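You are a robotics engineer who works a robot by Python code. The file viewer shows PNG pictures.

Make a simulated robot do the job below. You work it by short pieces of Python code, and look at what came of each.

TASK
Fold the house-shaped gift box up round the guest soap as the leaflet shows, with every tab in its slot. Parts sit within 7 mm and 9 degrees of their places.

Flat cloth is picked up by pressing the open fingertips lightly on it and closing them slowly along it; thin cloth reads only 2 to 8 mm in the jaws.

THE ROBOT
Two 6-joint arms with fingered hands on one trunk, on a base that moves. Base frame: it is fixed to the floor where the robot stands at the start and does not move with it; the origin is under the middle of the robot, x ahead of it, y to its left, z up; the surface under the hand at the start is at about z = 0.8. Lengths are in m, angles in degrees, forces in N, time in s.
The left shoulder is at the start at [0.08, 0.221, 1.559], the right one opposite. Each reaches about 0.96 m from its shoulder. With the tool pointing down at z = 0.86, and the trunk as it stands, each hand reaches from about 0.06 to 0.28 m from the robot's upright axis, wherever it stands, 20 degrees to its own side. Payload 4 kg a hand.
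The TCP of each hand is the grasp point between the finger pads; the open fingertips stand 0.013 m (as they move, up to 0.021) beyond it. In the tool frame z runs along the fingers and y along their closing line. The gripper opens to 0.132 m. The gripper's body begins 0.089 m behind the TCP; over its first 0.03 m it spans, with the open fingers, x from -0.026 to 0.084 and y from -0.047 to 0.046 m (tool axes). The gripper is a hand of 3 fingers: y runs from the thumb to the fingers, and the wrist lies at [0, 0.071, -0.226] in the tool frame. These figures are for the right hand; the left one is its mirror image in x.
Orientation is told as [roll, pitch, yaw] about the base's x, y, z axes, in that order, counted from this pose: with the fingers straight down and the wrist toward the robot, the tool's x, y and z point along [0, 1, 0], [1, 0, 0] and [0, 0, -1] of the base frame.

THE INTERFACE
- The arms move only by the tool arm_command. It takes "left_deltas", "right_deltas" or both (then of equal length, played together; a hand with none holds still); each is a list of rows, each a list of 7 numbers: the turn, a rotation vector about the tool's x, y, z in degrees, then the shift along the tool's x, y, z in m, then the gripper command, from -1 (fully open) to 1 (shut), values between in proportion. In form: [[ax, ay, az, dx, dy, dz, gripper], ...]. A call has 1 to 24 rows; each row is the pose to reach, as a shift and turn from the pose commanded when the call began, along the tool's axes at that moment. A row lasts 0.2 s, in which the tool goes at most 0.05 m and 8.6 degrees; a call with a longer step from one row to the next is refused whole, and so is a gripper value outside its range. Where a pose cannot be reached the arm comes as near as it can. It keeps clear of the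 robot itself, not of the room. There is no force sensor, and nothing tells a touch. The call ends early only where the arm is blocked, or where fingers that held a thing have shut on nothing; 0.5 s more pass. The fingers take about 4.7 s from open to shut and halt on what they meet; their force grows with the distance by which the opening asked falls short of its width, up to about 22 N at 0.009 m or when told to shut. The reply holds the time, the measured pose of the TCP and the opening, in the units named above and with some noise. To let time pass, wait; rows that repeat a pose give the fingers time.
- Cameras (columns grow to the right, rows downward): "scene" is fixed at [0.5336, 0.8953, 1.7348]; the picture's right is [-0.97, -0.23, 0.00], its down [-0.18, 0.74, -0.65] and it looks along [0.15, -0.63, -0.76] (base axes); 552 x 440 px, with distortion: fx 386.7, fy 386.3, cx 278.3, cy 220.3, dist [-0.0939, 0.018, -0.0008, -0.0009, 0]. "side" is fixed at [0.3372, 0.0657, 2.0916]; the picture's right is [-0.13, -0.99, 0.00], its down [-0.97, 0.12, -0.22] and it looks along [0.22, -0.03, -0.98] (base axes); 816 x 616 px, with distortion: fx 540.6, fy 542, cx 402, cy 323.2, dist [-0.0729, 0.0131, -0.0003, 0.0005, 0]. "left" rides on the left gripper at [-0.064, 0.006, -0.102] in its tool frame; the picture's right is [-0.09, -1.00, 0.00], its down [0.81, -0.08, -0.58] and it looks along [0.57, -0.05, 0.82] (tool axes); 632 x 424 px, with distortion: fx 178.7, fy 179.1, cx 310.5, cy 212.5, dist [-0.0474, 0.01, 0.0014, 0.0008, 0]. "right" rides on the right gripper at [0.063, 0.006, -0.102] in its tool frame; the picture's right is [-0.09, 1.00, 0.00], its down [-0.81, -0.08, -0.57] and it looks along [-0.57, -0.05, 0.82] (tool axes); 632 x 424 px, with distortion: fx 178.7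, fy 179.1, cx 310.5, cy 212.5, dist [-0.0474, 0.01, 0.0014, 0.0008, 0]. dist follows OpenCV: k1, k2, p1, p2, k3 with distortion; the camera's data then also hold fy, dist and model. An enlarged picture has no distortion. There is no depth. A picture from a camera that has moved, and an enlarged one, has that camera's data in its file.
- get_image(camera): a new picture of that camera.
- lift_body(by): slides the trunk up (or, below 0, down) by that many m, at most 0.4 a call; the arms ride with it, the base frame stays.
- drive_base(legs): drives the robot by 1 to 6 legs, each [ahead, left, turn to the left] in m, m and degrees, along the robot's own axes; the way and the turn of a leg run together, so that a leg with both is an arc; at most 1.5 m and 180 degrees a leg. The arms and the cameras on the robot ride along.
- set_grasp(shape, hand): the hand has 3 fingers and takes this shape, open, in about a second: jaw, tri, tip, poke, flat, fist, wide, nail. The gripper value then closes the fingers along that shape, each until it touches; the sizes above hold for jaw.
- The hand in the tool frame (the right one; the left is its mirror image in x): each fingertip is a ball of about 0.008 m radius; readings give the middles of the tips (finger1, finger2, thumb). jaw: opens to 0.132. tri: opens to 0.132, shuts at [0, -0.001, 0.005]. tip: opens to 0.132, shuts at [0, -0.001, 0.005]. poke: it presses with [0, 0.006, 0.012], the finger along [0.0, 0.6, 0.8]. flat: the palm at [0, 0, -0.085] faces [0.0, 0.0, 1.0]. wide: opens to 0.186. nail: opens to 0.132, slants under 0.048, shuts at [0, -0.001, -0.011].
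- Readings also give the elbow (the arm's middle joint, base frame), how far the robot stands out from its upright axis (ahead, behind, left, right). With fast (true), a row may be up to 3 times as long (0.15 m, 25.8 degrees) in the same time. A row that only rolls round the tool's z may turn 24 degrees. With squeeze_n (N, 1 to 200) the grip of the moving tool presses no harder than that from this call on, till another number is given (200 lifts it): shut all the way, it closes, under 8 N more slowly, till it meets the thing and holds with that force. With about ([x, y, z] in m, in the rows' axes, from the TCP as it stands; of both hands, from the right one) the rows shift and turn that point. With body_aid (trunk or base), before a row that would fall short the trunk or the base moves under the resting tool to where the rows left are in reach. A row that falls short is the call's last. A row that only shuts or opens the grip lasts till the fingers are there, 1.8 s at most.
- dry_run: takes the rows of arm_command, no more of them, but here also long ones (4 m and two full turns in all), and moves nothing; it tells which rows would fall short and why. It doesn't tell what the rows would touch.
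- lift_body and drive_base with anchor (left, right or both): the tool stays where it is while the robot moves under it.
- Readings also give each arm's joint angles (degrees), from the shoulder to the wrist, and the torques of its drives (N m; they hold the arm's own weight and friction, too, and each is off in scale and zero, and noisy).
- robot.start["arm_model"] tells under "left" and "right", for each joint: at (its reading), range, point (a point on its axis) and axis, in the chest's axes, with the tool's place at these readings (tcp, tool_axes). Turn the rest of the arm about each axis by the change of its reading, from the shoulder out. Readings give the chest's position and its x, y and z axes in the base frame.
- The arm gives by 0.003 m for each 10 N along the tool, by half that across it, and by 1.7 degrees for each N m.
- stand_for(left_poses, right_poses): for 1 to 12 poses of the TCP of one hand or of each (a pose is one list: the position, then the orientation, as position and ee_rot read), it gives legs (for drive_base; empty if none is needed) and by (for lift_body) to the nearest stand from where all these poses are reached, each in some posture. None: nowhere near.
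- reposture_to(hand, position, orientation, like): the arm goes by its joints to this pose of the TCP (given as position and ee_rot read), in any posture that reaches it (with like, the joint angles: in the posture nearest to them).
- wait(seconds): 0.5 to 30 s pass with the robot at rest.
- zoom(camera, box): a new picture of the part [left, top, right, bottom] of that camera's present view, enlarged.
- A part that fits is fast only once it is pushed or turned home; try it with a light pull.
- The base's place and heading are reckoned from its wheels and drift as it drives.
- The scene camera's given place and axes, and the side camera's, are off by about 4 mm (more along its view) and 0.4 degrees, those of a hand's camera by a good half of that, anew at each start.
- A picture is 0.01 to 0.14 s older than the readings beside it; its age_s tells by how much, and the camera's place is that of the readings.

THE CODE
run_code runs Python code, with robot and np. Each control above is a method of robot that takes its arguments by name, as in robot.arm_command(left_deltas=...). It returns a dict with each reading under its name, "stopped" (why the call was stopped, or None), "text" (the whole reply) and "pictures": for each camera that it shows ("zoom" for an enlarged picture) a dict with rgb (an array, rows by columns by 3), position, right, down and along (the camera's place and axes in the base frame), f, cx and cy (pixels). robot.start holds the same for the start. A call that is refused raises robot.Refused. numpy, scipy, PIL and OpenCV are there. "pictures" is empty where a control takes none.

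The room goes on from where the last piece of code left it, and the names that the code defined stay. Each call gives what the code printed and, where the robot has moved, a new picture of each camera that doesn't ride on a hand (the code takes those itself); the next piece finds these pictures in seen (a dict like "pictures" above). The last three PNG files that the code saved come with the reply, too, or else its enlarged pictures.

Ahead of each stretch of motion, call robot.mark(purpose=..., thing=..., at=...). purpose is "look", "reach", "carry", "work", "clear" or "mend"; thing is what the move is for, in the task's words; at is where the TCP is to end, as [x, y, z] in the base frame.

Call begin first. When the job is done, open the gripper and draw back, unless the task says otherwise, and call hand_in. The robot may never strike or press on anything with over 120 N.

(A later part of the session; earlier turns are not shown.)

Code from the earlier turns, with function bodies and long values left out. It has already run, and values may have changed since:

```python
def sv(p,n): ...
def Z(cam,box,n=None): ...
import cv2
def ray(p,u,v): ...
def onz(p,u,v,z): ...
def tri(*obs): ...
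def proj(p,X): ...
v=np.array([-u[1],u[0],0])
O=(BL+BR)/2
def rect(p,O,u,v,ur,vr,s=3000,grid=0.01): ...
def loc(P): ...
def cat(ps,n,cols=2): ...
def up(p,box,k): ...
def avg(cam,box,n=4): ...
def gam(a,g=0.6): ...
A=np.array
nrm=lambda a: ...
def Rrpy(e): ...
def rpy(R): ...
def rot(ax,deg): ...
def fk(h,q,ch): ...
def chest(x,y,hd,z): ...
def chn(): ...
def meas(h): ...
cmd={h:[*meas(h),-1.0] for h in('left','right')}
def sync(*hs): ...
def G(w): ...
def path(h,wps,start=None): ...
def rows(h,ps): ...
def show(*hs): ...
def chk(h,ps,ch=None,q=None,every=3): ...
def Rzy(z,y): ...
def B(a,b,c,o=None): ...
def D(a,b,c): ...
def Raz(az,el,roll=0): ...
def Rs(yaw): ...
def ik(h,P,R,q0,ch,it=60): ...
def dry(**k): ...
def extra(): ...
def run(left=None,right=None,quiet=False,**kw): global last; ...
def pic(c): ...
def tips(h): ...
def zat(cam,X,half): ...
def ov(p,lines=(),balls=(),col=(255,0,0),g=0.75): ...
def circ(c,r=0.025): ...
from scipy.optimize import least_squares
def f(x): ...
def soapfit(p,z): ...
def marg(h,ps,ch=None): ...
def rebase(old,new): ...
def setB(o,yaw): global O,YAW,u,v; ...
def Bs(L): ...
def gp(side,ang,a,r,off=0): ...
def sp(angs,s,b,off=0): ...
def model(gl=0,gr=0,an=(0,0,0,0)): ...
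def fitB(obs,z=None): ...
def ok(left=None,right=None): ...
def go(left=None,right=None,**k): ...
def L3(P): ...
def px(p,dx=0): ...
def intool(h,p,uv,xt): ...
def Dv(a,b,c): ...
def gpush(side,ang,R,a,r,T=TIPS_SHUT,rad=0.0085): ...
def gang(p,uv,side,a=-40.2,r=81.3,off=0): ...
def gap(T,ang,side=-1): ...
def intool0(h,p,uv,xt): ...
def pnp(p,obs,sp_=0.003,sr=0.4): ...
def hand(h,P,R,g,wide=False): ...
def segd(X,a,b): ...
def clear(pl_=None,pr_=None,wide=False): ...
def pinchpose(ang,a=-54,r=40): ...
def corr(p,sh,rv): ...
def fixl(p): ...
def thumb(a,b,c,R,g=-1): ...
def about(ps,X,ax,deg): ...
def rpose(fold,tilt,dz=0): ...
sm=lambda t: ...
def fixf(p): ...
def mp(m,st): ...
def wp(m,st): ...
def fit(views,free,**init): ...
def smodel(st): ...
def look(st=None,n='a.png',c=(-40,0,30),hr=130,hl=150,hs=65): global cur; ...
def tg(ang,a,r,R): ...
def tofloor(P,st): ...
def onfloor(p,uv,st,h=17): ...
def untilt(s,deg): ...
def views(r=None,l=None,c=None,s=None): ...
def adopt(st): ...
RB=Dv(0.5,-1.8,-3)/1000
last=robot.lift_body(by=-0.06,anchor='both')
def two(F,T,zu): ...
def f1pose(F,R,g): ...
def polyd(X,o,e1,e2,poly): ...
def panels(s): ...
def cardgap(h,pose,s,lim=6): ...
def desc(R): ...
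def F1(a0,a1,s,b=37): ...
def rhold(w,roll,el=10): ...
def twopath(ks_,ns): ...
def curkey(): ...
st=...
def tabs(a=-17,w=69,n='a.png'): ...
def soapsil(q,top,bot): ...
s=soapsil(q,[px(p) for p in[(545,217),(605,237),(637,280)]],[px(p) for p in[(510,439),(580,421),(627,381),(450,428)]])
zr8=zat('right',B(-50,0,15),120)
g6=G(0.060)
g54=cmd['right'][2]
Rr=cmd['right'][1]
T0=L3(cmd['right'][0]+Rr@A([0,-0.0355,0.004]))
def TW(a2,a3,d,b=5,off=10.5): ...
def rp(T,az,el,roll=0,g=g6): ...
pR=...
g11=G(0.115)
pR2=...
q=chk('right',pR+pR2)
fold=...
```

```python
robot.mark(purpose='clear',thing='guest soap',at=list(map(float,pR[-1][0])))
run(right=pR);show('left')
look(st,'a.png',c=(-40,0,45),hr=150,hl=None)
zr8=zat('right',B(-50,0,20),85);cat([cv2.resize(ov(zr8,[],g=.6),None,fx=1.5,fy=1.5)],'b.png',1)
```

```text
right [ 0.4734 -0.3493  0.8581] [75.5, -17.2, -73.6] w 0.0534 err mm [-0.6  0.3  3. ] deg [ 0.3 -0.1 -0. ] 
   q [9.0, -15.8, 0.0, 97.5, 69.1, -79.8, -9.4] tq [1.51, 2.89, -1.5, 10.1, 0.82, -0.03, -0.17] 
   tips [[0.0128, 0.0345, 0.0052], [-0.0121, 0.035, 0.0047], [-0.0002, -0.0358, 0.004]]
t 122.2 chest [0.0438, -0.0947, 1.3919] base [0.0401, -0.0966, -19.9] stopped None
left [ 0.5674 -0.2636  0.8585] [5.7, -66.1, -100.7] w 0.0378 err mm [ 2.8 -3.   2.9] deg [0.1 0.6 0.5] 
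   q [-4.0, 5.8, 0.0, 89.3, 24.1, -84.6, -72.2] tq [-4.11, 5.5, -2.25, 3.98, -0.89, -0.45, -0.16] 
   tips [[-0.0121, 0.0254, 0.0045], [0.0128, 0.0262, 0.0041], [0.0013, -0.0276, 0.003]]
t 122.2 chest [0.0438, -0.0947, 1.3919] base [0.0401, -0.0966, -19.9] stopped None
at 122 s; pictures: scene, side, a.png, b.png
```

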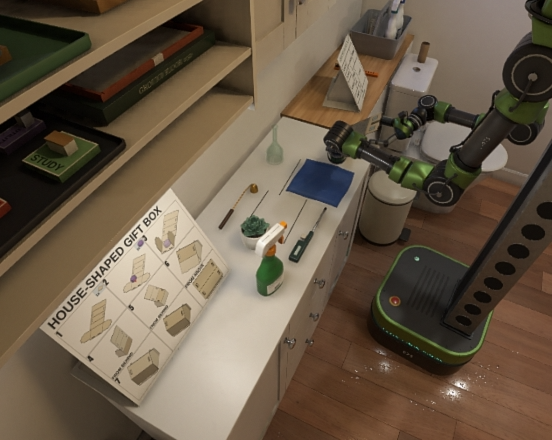

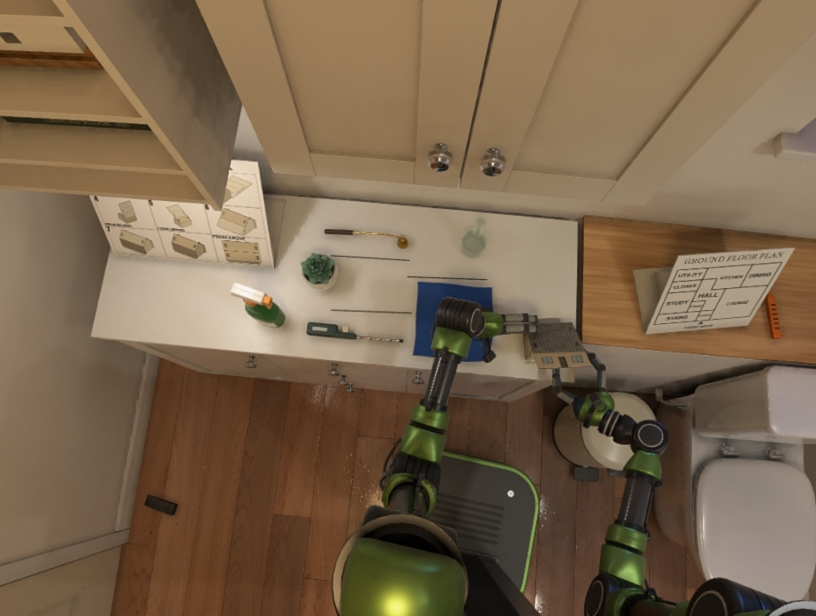

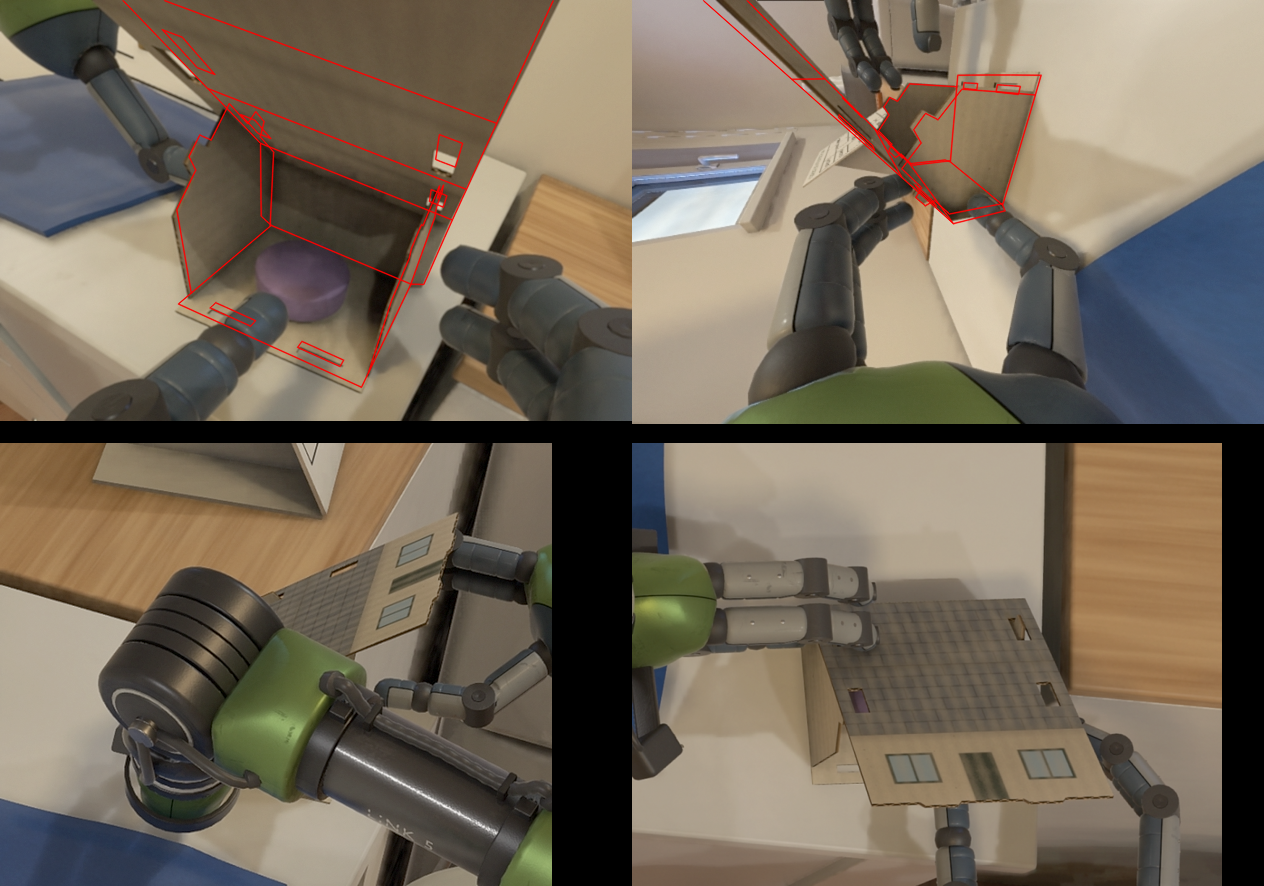

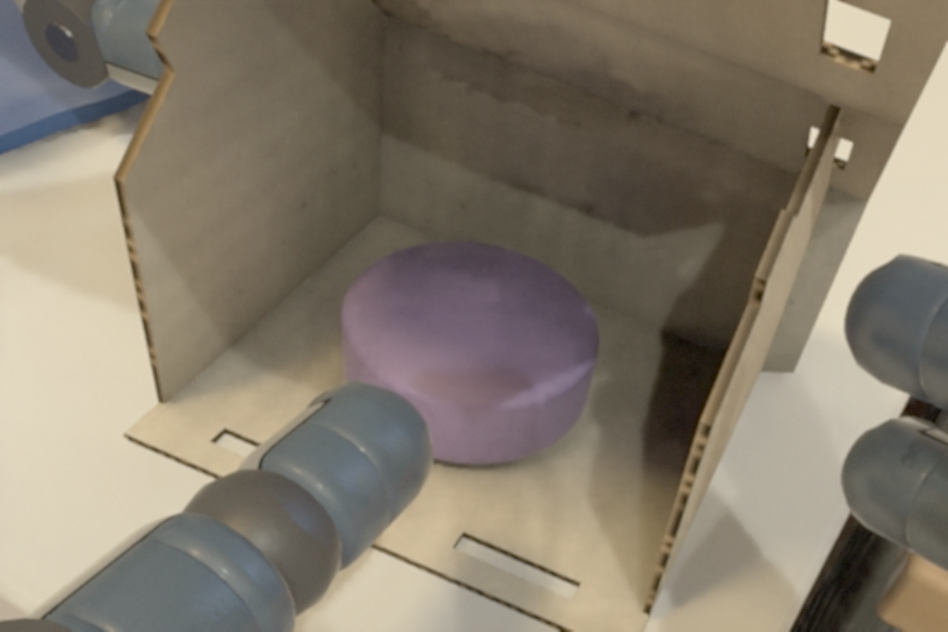

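```python
q=pnp(zr8,[((-88.4,50.7,0),px((124,434))),((-78,36.7,0),px((225,428))),((-78,-13.3,0),px((463,533))),((-78,-36.7,0),px((581,582))),((0,50.7,0),px((381,215))),((-78.8,-50.7,0),px((646,612))),((-78.8,50.7,0),px((165,402)))])
s=soapsil(q,[px(p) for p in[(450,241),(540,260),(595,320),(375,258),(343,305)]],[px(p) for p in[(480,463),(545,449),(583,408)]])
assert np.linalg.norm(s-[-41.5,0])<3
def TW(a2,a3,d,b=2,off=10.5): return A(sp([90,51,a2-1,a3],154.3+d,b,off))+L3(O+RB)+[0,0,-0.8]
pR2=path('right',[(*rp([-152,-36,92],31,13,62,G(0.082)),5),(*rp([-146,-25,165],34,16,42,G(0.108)),5),(*rp(TW(2,0,37,2,24),36,20,22,g11),4)])
robot.mark(purpose='reach',thing='front wall end of the strip',at=list(map(float,pR2[-1][0])))
go(right=pR2)
look(dict(st,a1=52),'a.png',c=(-70,0,100),hr=None,hl=None,hs=90)
```

```text
pnp shift [ 2.1 -1.  -0.2] [ 0.82 -0.3  -0.19] rms 1.26
soap [-41.3536   4.8581] [0.4 0.6 0.  1.  0.4 0.8 0.8 0.4]
Traceback (most recent call last):
  File "code82", line 3, in <module>
    assert np.linalg.norm(s-[-41.5,0])<3
           ^^^^^^^^^^^^^^^^^^^^^^^^^^^^^
AssertionError
at 122 s; pictures: none, as the robot has not moved
```

```python
Rr=Raz(4,11,82)
pR=path('right',[(thumb(-70,-2,36,Rr,g54),Rr,None,4),(thumb(-51,1,30,Rr,g54),None,None,2),(thumb(-50,1,25,Rr,g54),None,None,3)])
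for p in pR: print(cardgap('right',[p[0]-RB,p[1],p[2]],dict(st,a1=53),8),end=' ')
robot.mark(purpose='mend',thing='guest soap',at=list(map(float,pR[-1][0])))
go(right=pR);print(L3(tips('right')))
go(right=path('right',[(cmd['right'][0]-0.0046*v,None,None,3)]));print(L3(tips('right')))
zr8=zat('right',B(-50,0,15),120);cat([cv2.resize(ov(zr8,[],g=.6),None,fx=1.5,fy=1.5)],'b.png',1)
```

```text
{} {} {} {} {'gr:f10': 8} {'gr:f10': 6} {'gr:f10': 6} {'gr:f10': 6} {'gr:f10': 6} right min [ -3. -16.   0.  86.  72. -74. -10.] max [  7. -13.   0.  95.  85. -54.  -8.] step 6.0 err 0.0001
right [ 0.5208 -0.3418  0.8369] [79.5, -8.0, -90.5] w 0.0531 err mm [-2.2  2.7  4.8] deg [-0.2 -0.6  0. ] 
   q [-3.6, -13.7, 0.0, 87.7, 85.2, -53.4, -9.6] tq [0.56, 3.54, -1.96, 7.41, 0.4, 0.18, 0.02] 
   tips [[0.0128, 0.0345, 0.0052], [-0.0121, 0.035, 0.0047], [-0.0002, -0.0358, 0.004]]
t 124.3 chest [0.0435, -0.0945, 1.392] base [0.0401, -0.0966, -19.9] stopped None
[[-42.4 -63.5  51.7]
 [-47.1 -67.9  27.6]
 [-52.5   3.7  29.5]]
right min [ -3. -12.   0.  86.  85. -55. -10.] max [ -2. -12.   0.  86.  85. -54. -10.] step 2.0 err 0.0002
right [ 0.5216 -0.3452  0.8358] [79.2, -7.6, -90.3] w 0.0544 err mm [-0.9  3.9  3.7] deg [ 0.3 -0.3  0.2] 
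   q [-2.7, -13.5, 0.0, 87.8, 84.8, -54.5, -9.0] tq [2.56, 1.95, -1.95, 7.18, -0.03, 0.38, -0.01] 
   tips [[0.0128, 0.0345, 0.0052], [-0.0121, 0.035, 0.0047], [0.0006, -0.0377, 0.0033]]
t 125.6 chest [0.0435, -0.0943, 1.392] base [0.0402, -0.0966, -19.9] stopped None
[[-41.1 -66.9  50.4]
 [-45.9 -71.1  26.3]
 [-52.2   2.4  29.3]]
at 126 s; pictures: scene, side, b.png
```

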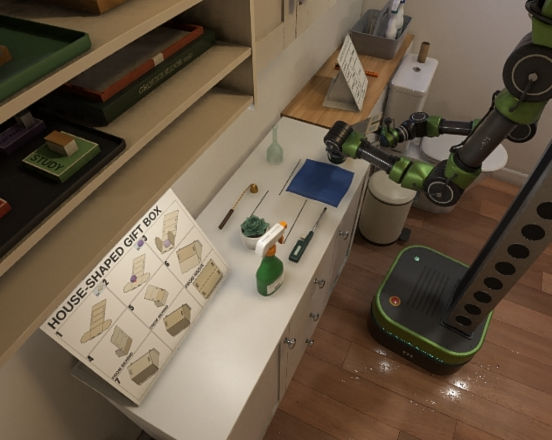

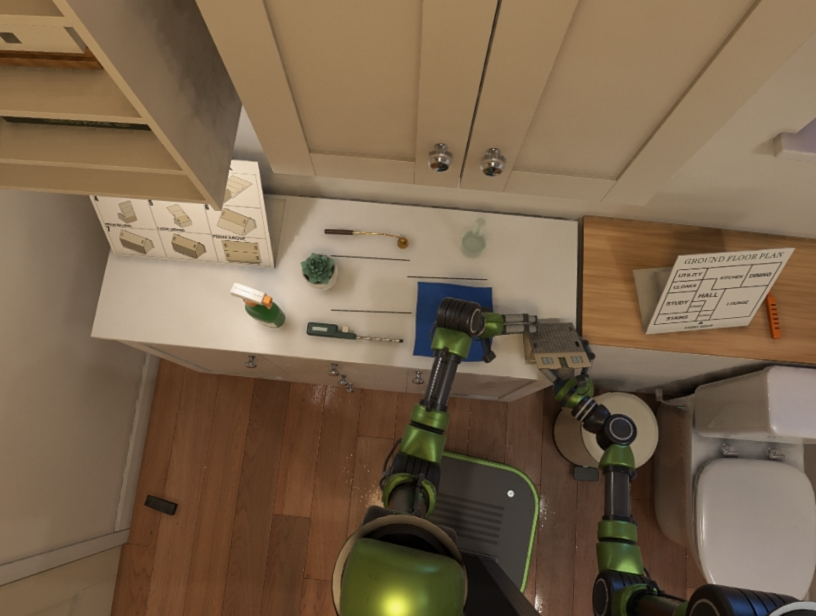

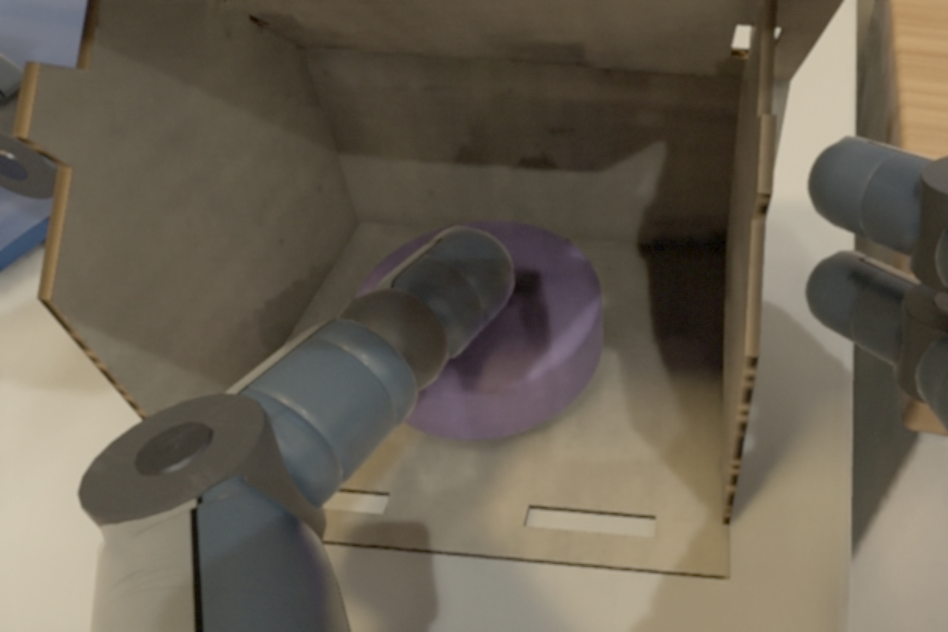

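```python
T0=L3(cmd['right'][0]+Rr@A([0,-0.0355,0.004]))
pR=path('right',[(thumb(*(T0+[0,0,4]),Rr,g54),Rr,None,3),(*rp(T0+[-20,-1,10],5,11,82,g54),3),(*rp([-108,-12,42],18,14,72,g54),4)])
robot.mark(purpose='clear',thing='guest soap',at=list(map(float,pR[-1][0])))
go(right=pR)
zr8=zat('right',B(-50,0,20),85);cat([cv2.resize(ov(zr8,[],g=.6),None,fx=1.5,fy=1.5)],'b.png',1)
```

```text
right min [ -2. -15.   0.  86.  69. -80. -10.] max [  9. -12.   0.  96.  85. -55.  -8.] step 6.0 err 0.0001
right [ 0.4725 -0.347   0.8577] [75.6, -17.4, -73.6] w 0.0536 err mm [-1.5  2.6  2.6] deg [ 0.1 -0.3 -0. ] 
   q [8.7, -16.1, 0.0, 97.7, 69.1, -79.4, -9.6] tq [1.56, 3.29, -1.2, 10.08, 0.83, 0.0, -0.14] 
   tips [[0.0128, 0.0345, 0.0052], [-0.0121, 0.035, 0.0047], [0.0004, -0.0357, 0.0039]]
t 128.1 chest [0.0438, -0.0947, 1.3919] base [0.0401, -0.0966, -19.9] stopped None
at 128 s; pictures: scene, side, b.png
```

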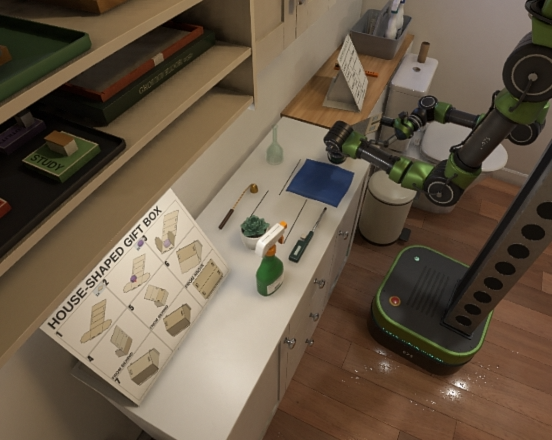

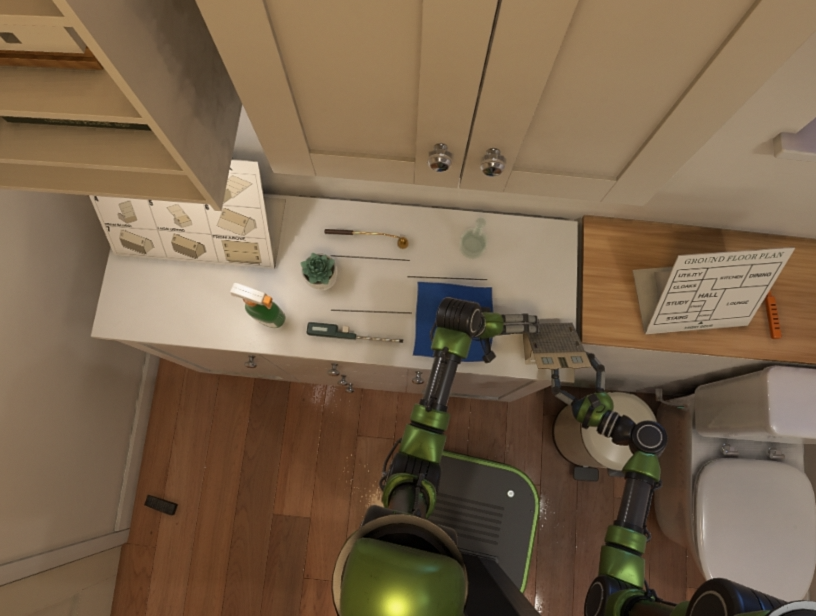

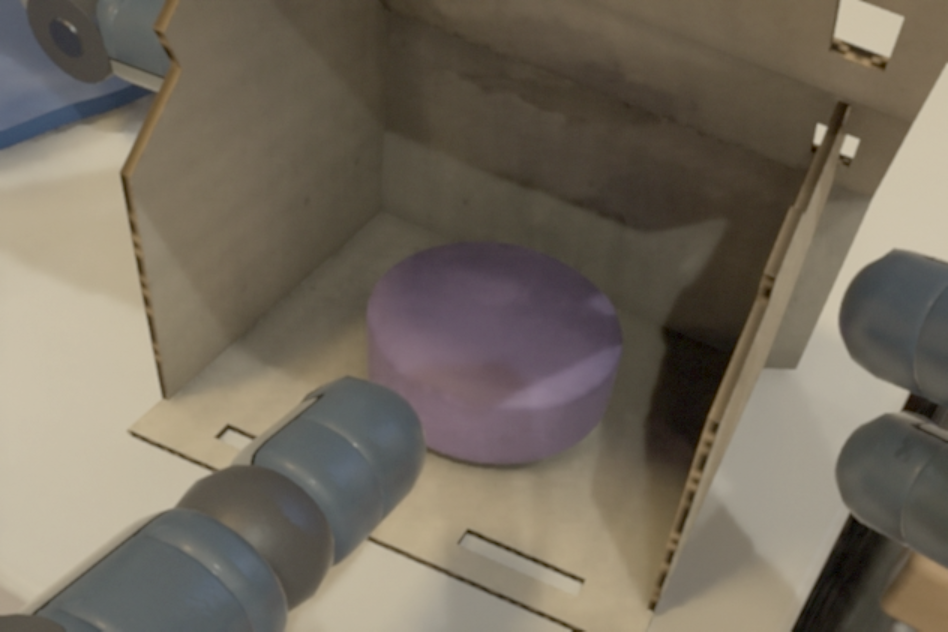

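```python
q=pnp(zr8,[((-88.4,50.7,0),px((128,430))),((-78,36.7,0),px((229,424))),((-78,-13.3,0),px((468,529))),((-78,-36.7,0),px((586,579))),((0,50.7,0),px((384,211))),((-78.8,-50.7,0),px((651,609))),((-78.8,50.7,0),px((169,398)))])
s=soapsil(q,[px(p) for p in[(475,241),(562,261),(619,325),(398,260),(367,308)]],[px(p) for p in[(500,464),(566,450),(604,411)]])
assert np.linalg.norm(s-[-41.5,0])<3
def TW(a2,a3,d,b=2,off=10.5): return A(sp([90,51,a2-1,a3],154.3+d,b,off))+L3(O+RB)+[0,0,-0.8]
pR2=path('right',[(*rp([-153,-36,90],31,13,62,G(0.082)),5),(*rp([-148,-25,163],34,16,42,G(0.108)),5),(*rp(TW(3,0,37,2,24),36,20,22,g11),4)])
for i,p in enumerate(pR2): print(cardgap('right',[p[0]-RB,p[1],p[2]],dict(st,a1=53),10),end=' ')
robot.mark(purpose='reach',thing='front wall end of the strip',at=list(map(float,pR2[-1][0])))
go(right=pR2)
look(dict(st,a1=52),'a.png',c=(-70,0,100),hr=None,hl=None,hs=90)
```

```text
pnp shift [ 1.8 -1.4 -0.5] [ 0.9  -0.29  0.05] rms 1.28
soap [-40.347    1.0812] [0.6 0.5 0.1 0.6 0.5 0.8 0.6 0.4]
{} {} {} {} {} {} {} {} {} {} {} {'front:th0': 8} {'front:th0': 7} {} right min [  -1.  -15.    0.   98.   35. -111.  -22.] max [ 19.  -3.   0. 124.  67. -86. -12.] step 6.0 err 0.0000
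right [ 0.506  -0.3171  1.0162] [46.0, -60.7, -19.8] w 0.116 err mm [-2.1  1.1  3.9] deg [ 0.  -0.1  0.1] 
   q [-1.4, -3.5, 0.0, 124.1, 34.8, -106.1, -21.4] tq [0.95, 5.7, -1.55, 10.27, 0.54, 0.27, -0.06] 
   tips [[0.0118, 0.0663, 0.0053], [-0.0116, 0.0646, 0.0062], [0.0001, -0.066, 0.0044]]
t 131.5 chest [0.0444, -0.0956, 1.3909] base [0.0401, -0.0966, -19.9] stopped None
at 131 s; pictures: scene, side, a.png
```

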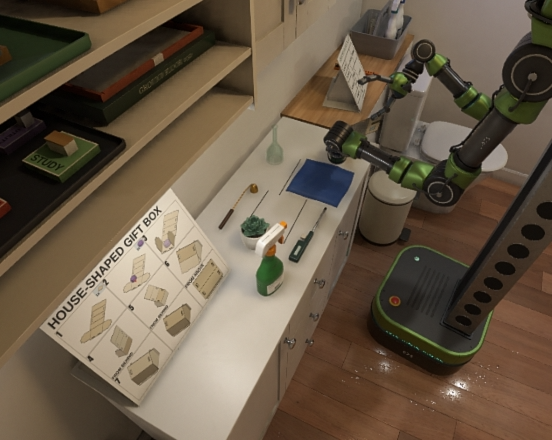

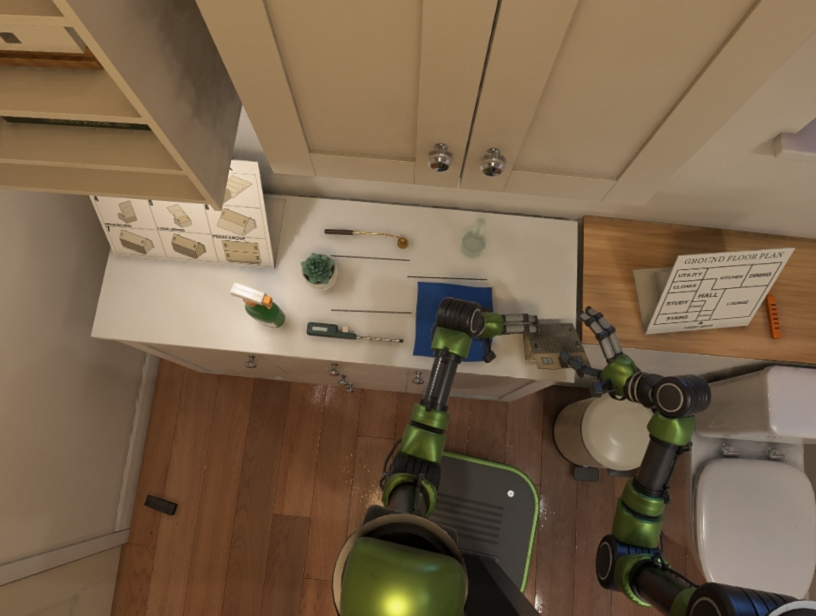

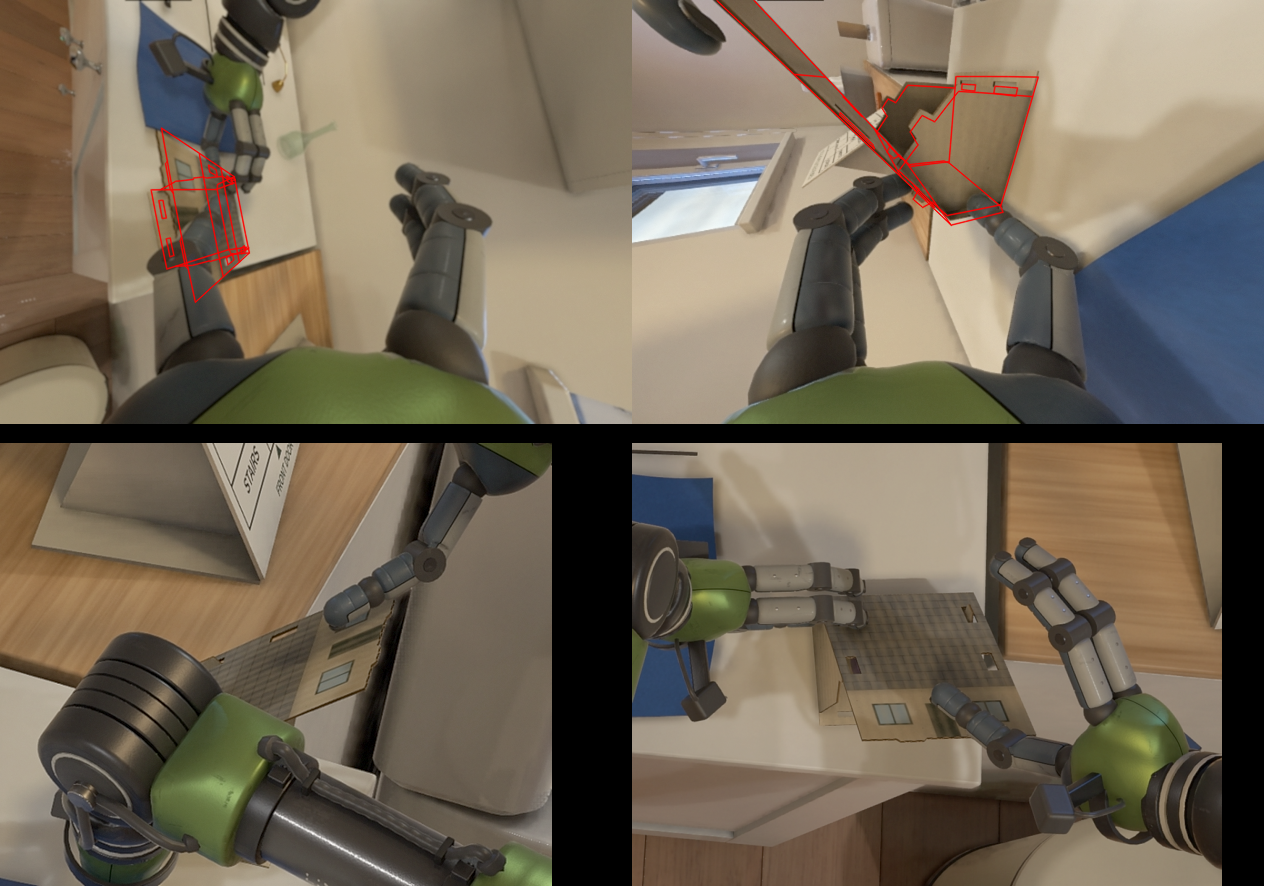

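```python
def fr(a2,a3,az,el,ro,w,n,d=37): return (*rp(TW(a2,a3,d),az,el,ro,G(w)),n)
pR=path('right',[fr(4,0,37,21,18,.112,2),fr(20,2,37,25,11,.100,3),fr(38,5,36,29,5,.086,3)])
robot.mark(purpose='work',thing='second roof panel',at=list(map(float,fr(56,8,33,33,0,.07,4)[0])))
go(right=pR)
if abs(last['right_gripper_width']-0.086)<0.006: go(right=path('right',[fr(47,6.5,35,31,2,.077,2),fr(56,8,33,33,0,.068,3)]))
print(L3(tips('right')))
look(dict(st,a1=51,a2=55,a3=8),'a.png',c=(-70,0,60),hr=190,hl=200,hs=70)
```

```text
right min [ -10.  -11.    0.  123.   16. -105.  -33.] max [ -2.  -4.   0. 125.  33. -97. -24.] step 3.0 err 0.0000
right [ 0.4683 -0.2932  0.9415] [9.1, -60.8, 19.9] w 0.0894 err mm [-0.6  2.   3.6] deg [ 0.1 -0.2  0.3] 
   q [-9.9, -12.0, 0.0, 124.6, 16.2, -97.7, -32.7] tq [1.11, 3.78, -1.65, 9.93, 0.13, 0.22, -0.06] 
   tips [[0.0115, 0.0517, 0.0051], [-0.0125, 0.0511, 0.0052], [-0.0006, -0.0588, 0.0038]]
t 133.7 chest [0.0441, -0.0953, 1.3909] base [0.0401, -0.0966, -19.9] stopped None
right min [-14. -12.   0. 119.   9. -96. -33.] max [-11. -12.   0. 122.  14. -93. -32.] step 2.0 err 0.0001
right [ 0.4665 -0.2912  0.9002] [0.2, -57.3, 27.2] w 0.0708 err mm [-0.7  1.9  1.5] deg [ 0.2 -0.2  0.4] 
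   q [-13.8, -13.1, 0.0, 120.5, 9.5, -92.8, -31.8] tq [1.33, 3.73, -1.68, 9.71, 0.13, 0.19, -0.1] 
   tips [[0.0124, 0.041, 0.0047], [-0.0122, 0.0424, 0.0056], [0.0003, -0.0458, 0.0045]]
t 135.4 chest [0.0441, -0.0952, 1.3909] base [0.0401, -0.0966, -19.9] stopped None
[[ -97.2   37.5  130.7]
 [ -82.4   17.8  131.3]
 [-130.     1.6   57.7]]
at 135 s; pictures: scene, side, a.png
```

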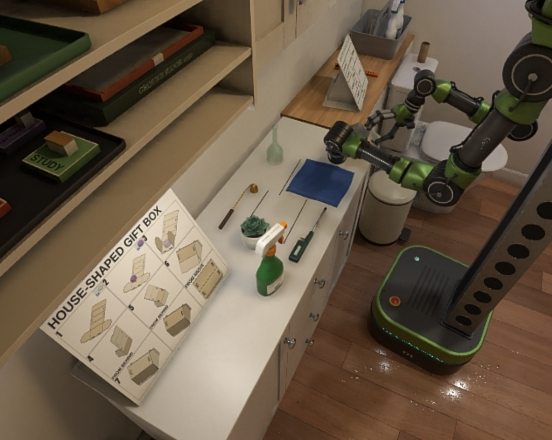

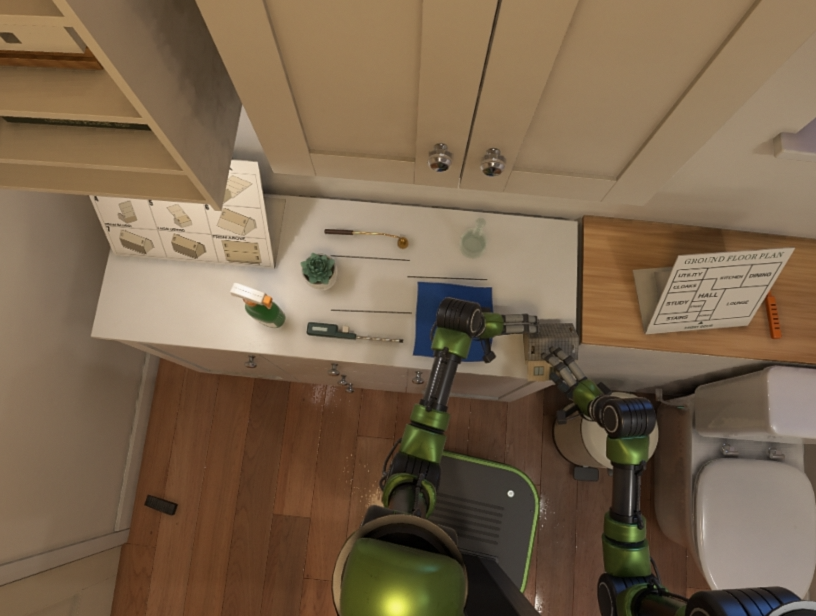

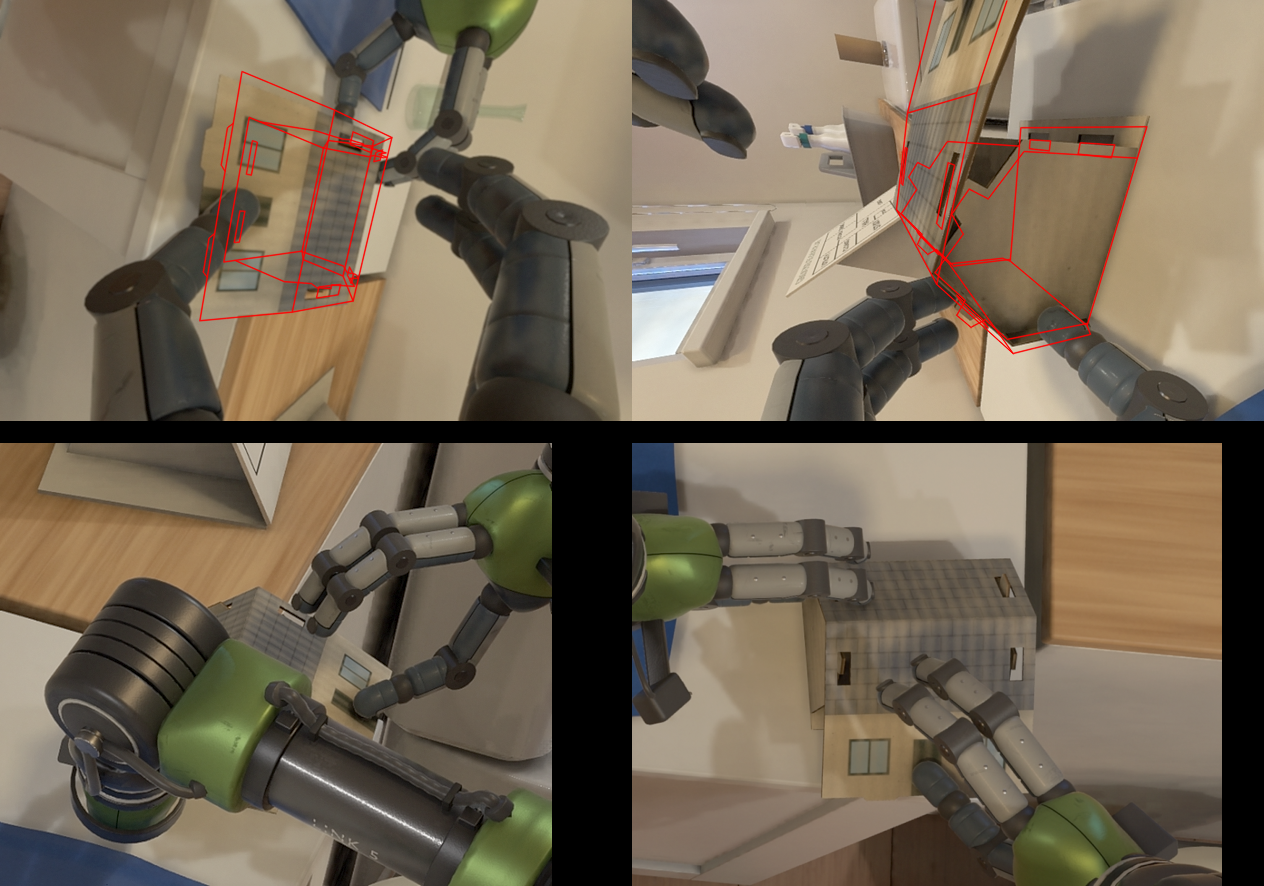

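```python
setB(B(-1.5,0,0),YAW)
pR=path('right',[fr(66,11,32,34,0,.068,3),fr(73,16,29,34,0,.068,3)])
robot.mark(purpose='work',thing='second roof panel',at=list(map(float,pR[-1][0])))
go(right=pR);print(L3(tips('right')))
def look2(n='a.png'):
    global cur
    cur=dict(l=zat('left',B(-65,55,35),135),r=zat('right',B(-85,20,30),150),s=fixf(zat('side',B(-50,0,50),42)),c=fixf(zat('scene',B(-60,0,40),38)))
    cat([cv2.resize(gam(cur['l']['rgb'],.7),None,fx=1.5,fy=1.5),cv2.resize(gam(cur['r']['rgb'],.7),None,fx=1.5,fy=1.5),gam(cur['s']['rgb'],.7),gam(cur['c']['rgb'],.7)],n)
look2()
```

```text
right min [-15. -12.   0. 114.   7. -92. -31.] max [-14. -12.   0. 118.   9. -88. -27.] step 2.0 err 0.0002
right [ 0.4774 -0.2947  0.8732] [0.3, -56.1, 23.1] w 0.0672 err mm [-1.7  0.6  4.4] deg [ 0.2 -0.   0.3] 
   q [-15.5, -12.2, 0.0, 115.4, 7.5, -89.0, -27.0] tq [0.95, 4.47, -1.43, 8.53, 0.02, 0.39, 0.04] 
   tips [[0.0119, 0.042, 0.0055], [-0.0122, 0.0424, 0.0056], [0.0005, -0.0422, 0.0056]]
t 137.2 chest [0.0442, -0.0947, 1.3913] base [0.0401, -0.0966, -19.9] stopped None
[[ -80.9   34.5  103.5]
 [ -68.9   13.6  103.7]
 [-116.3    1.8   33.6]]
at 137 s; pictures: scene, side, a.png
```

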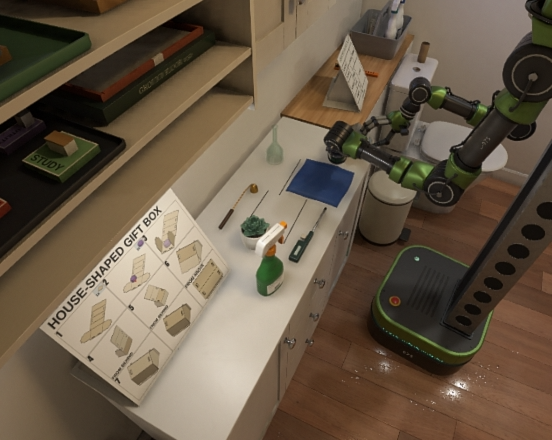

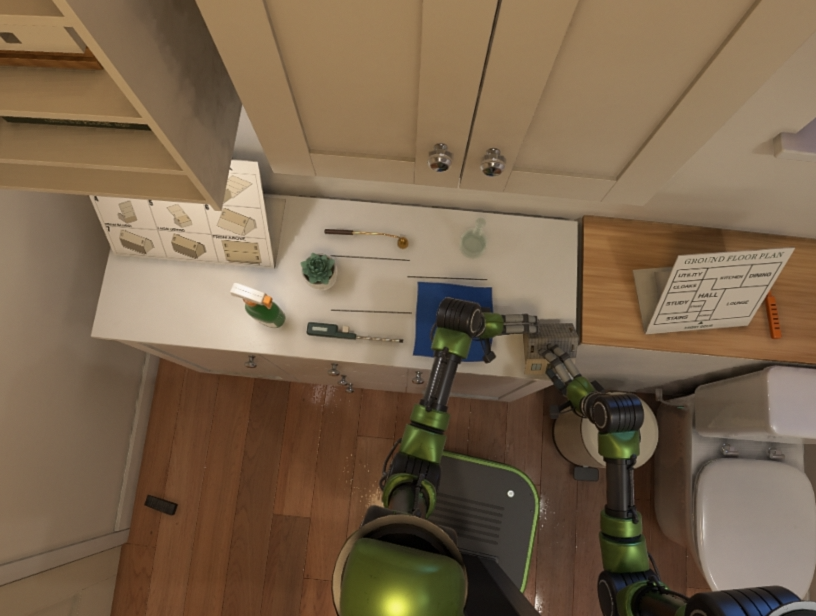

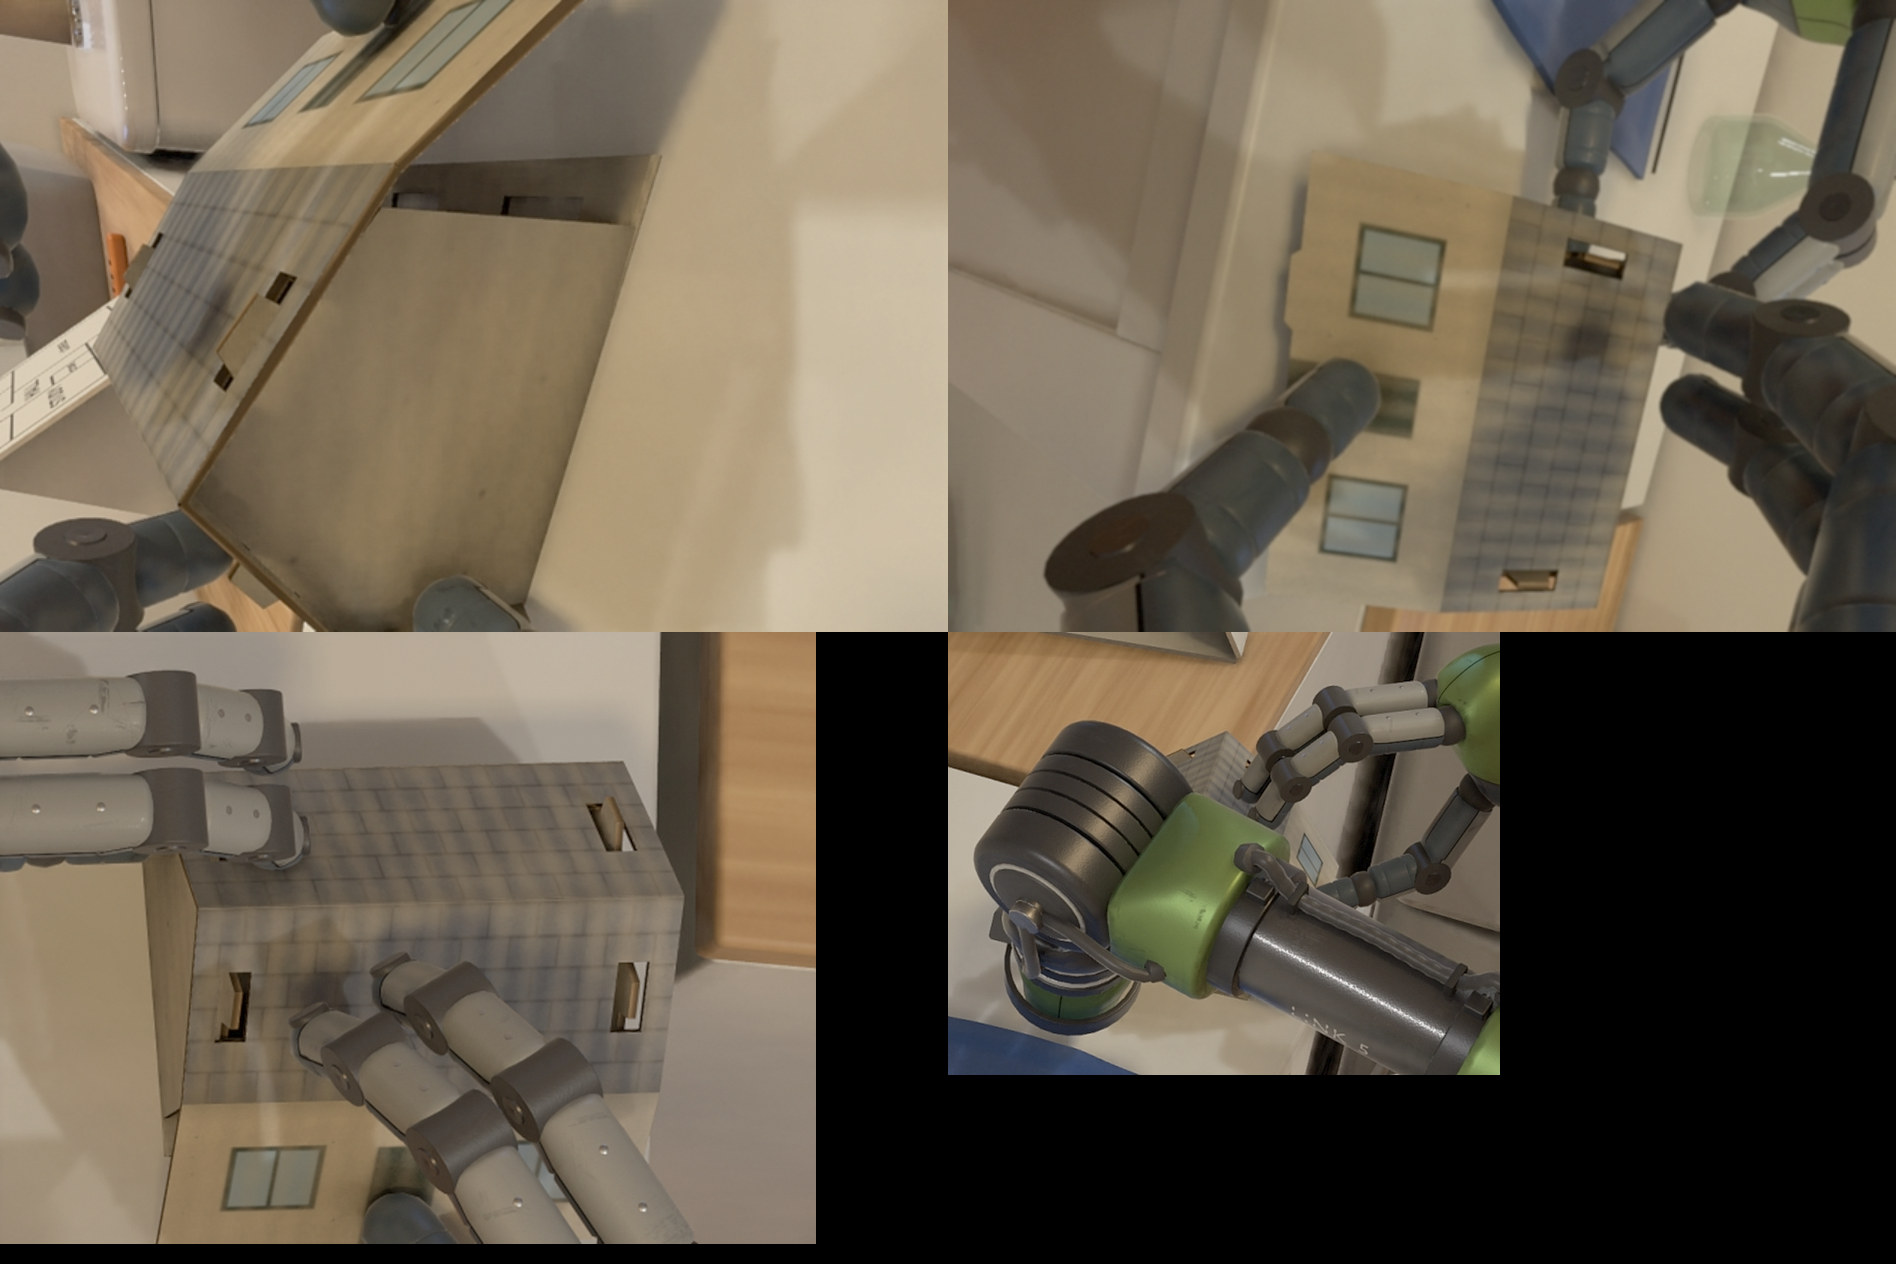

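```python
oL=[(('s',102.3,58.3,1.6),(180,506)),(('s',154.3,58.3,1.6),(393,162)),(('s',154.3,-58.3,1.6),(188,171)),(('s',102.3,-58.3,1.6),(91,345)),(('f',-88.4,50.7),(654,155)),(('gl',-78.8,0,1),(628,225)),(('f',-82.5,13.3),(505,197))]
oR=[(('s',203.5,58.3,1.6),(1313,153)),(('s',154.3,58.3,1.6),(1512,196)),(('s',102.3,58.3,1.6),(1683,244)),(('s',154.3,-58.3,1.6),(1443,611)),(('s',102.3,-58.3,1.6),(1597,607))]
oS=[(('s',102.3,58.3,1.6),(198,908-632)),(('s',102.3,-58.3,1.6),(683,894-632)),(('s',154.3,58.3,1.6),(184,1105-632)),(('s',154.3,-58.3,1.6),(658,1091-632)),(('s',50.2,-58.3,1.6),(623,761-632)),(('f',-88.4,50.7),(163,1157-632))]
st=fit([(fixl(cur['l']),[(m,px(p)) for m,p in oL]),(cur['r'],[(m,px(p,948)) for m,p in oR]),(cur['s'],oS)],['du','dv','dw','yaw','a1','a2','a3'],a0=90,a1=51,a2=73,a3=15,gl=92,gr=92)
print(tofloor(tips('right'),st),[np.round(mp(('s',s_,0,0.8),st),1) for s_ in(102.3,154.3,203.5,205.6)],cardgap('right',[*meas('right'),G(.068)],st))
```

```text
{'du': -2.7, 'dv': -2.0, 'dw': -1.7, 'yaw': -0.2, 'a1': 51.4, 'a2': 75.9, 'a3': 16.5}
res [-1 -1  0  1  0  0  2  2 -1  0  5  0  0 -2  0  0  1  0  0  1 -2  1  0  0  0 -2  0  0 -3  0  1  3  0 -4  3  0]
cams [ 0.2 -1.  -2.7  0.2  0.2  0.4 -0.2  0.4  0.4  0.2  0.  -0.2  0.1  0.5  1.2 -0.1  0.   0. ]
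[[ -78.3115   36.2857  105.2327]
 [ -66.2449   15.4241  105.4327]
 [-113.607     3.473    35.3327]] [array([-40.2,   0. ,  83.3]), array([-82.6,   0. ,  51.9]), array([-111.8,    0. ,   12. ]), array([-113.1,    0. ,   10.3])] {}
at 137 s; pictures: none, as the robot has not moved
```

```python
g68=G(0.068);THc=A([0,-0.0425,0.004])
Tc=L3(cmd['right'][0]+cmd['right'][1]@THc);Tf=tofloor(tips('right')[2],st);OFF=Tc-Tf;print(OFF)
def wr(a,w,az,el,n,b=3.5): return (*rp(A([a,b,w])+OFF,az,el,0,g68),n)
pR=path('right',[wr(-106,28.5,20,33,3),wr(-99,26,11,32,3)])
robot.mark(purpose='work',thing='front wall',at=list(map(float,wr(-90.5,25,10,31,1)[0])))
clear(None,pR);go(right=pR);print(tofloor(tips('right'),st));look2()
```

```text
[-2.093  -3.273  -5.5327]
{'right table': (13.5, 'th0', 5), 'right flask': (264.6, 'f10', 5), 'sign': (248.9, 'f20', 5), 'hands': (20.1, 'f10/f10', 5)}
right min [-22. -12.   0. 112.   1. -87. -23.] max [-16. -12.   0. 114.   7. -82.  -3.] step 4.0 err 0.0000
right [ 0.4918 -0.3011  0.8625] [0.7, -57.9, 4.4] w 0.0695 err mm [-2.1  2.   2.4] deg [ 0.4  0.1 -0. ] 
   q [-22.6, -13.0, 0.0, 113.6, 1.1, -82.7, -2.4] tq [1.85, 5.29, -1.4, 10.85, -0.32, 0.64, -0.01] 
   tips [[0.0119, 0.042, 0.0055], [-0.0122, 0.0424, 0.0056], [0.0003, -0.0441, 0.0036]]
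t 139.1 chest [0.0443, -0.0946, 1.3912] base [0.0401, -0.0966, -19.9] stopped None
[[ -57.6724   24.0515   95.4327]
 [ -52.6971    0.4673   95.6327]
 [-102.0086    4.01     23.4327]]
at 139 s; pictures: scene, side, a.png
```

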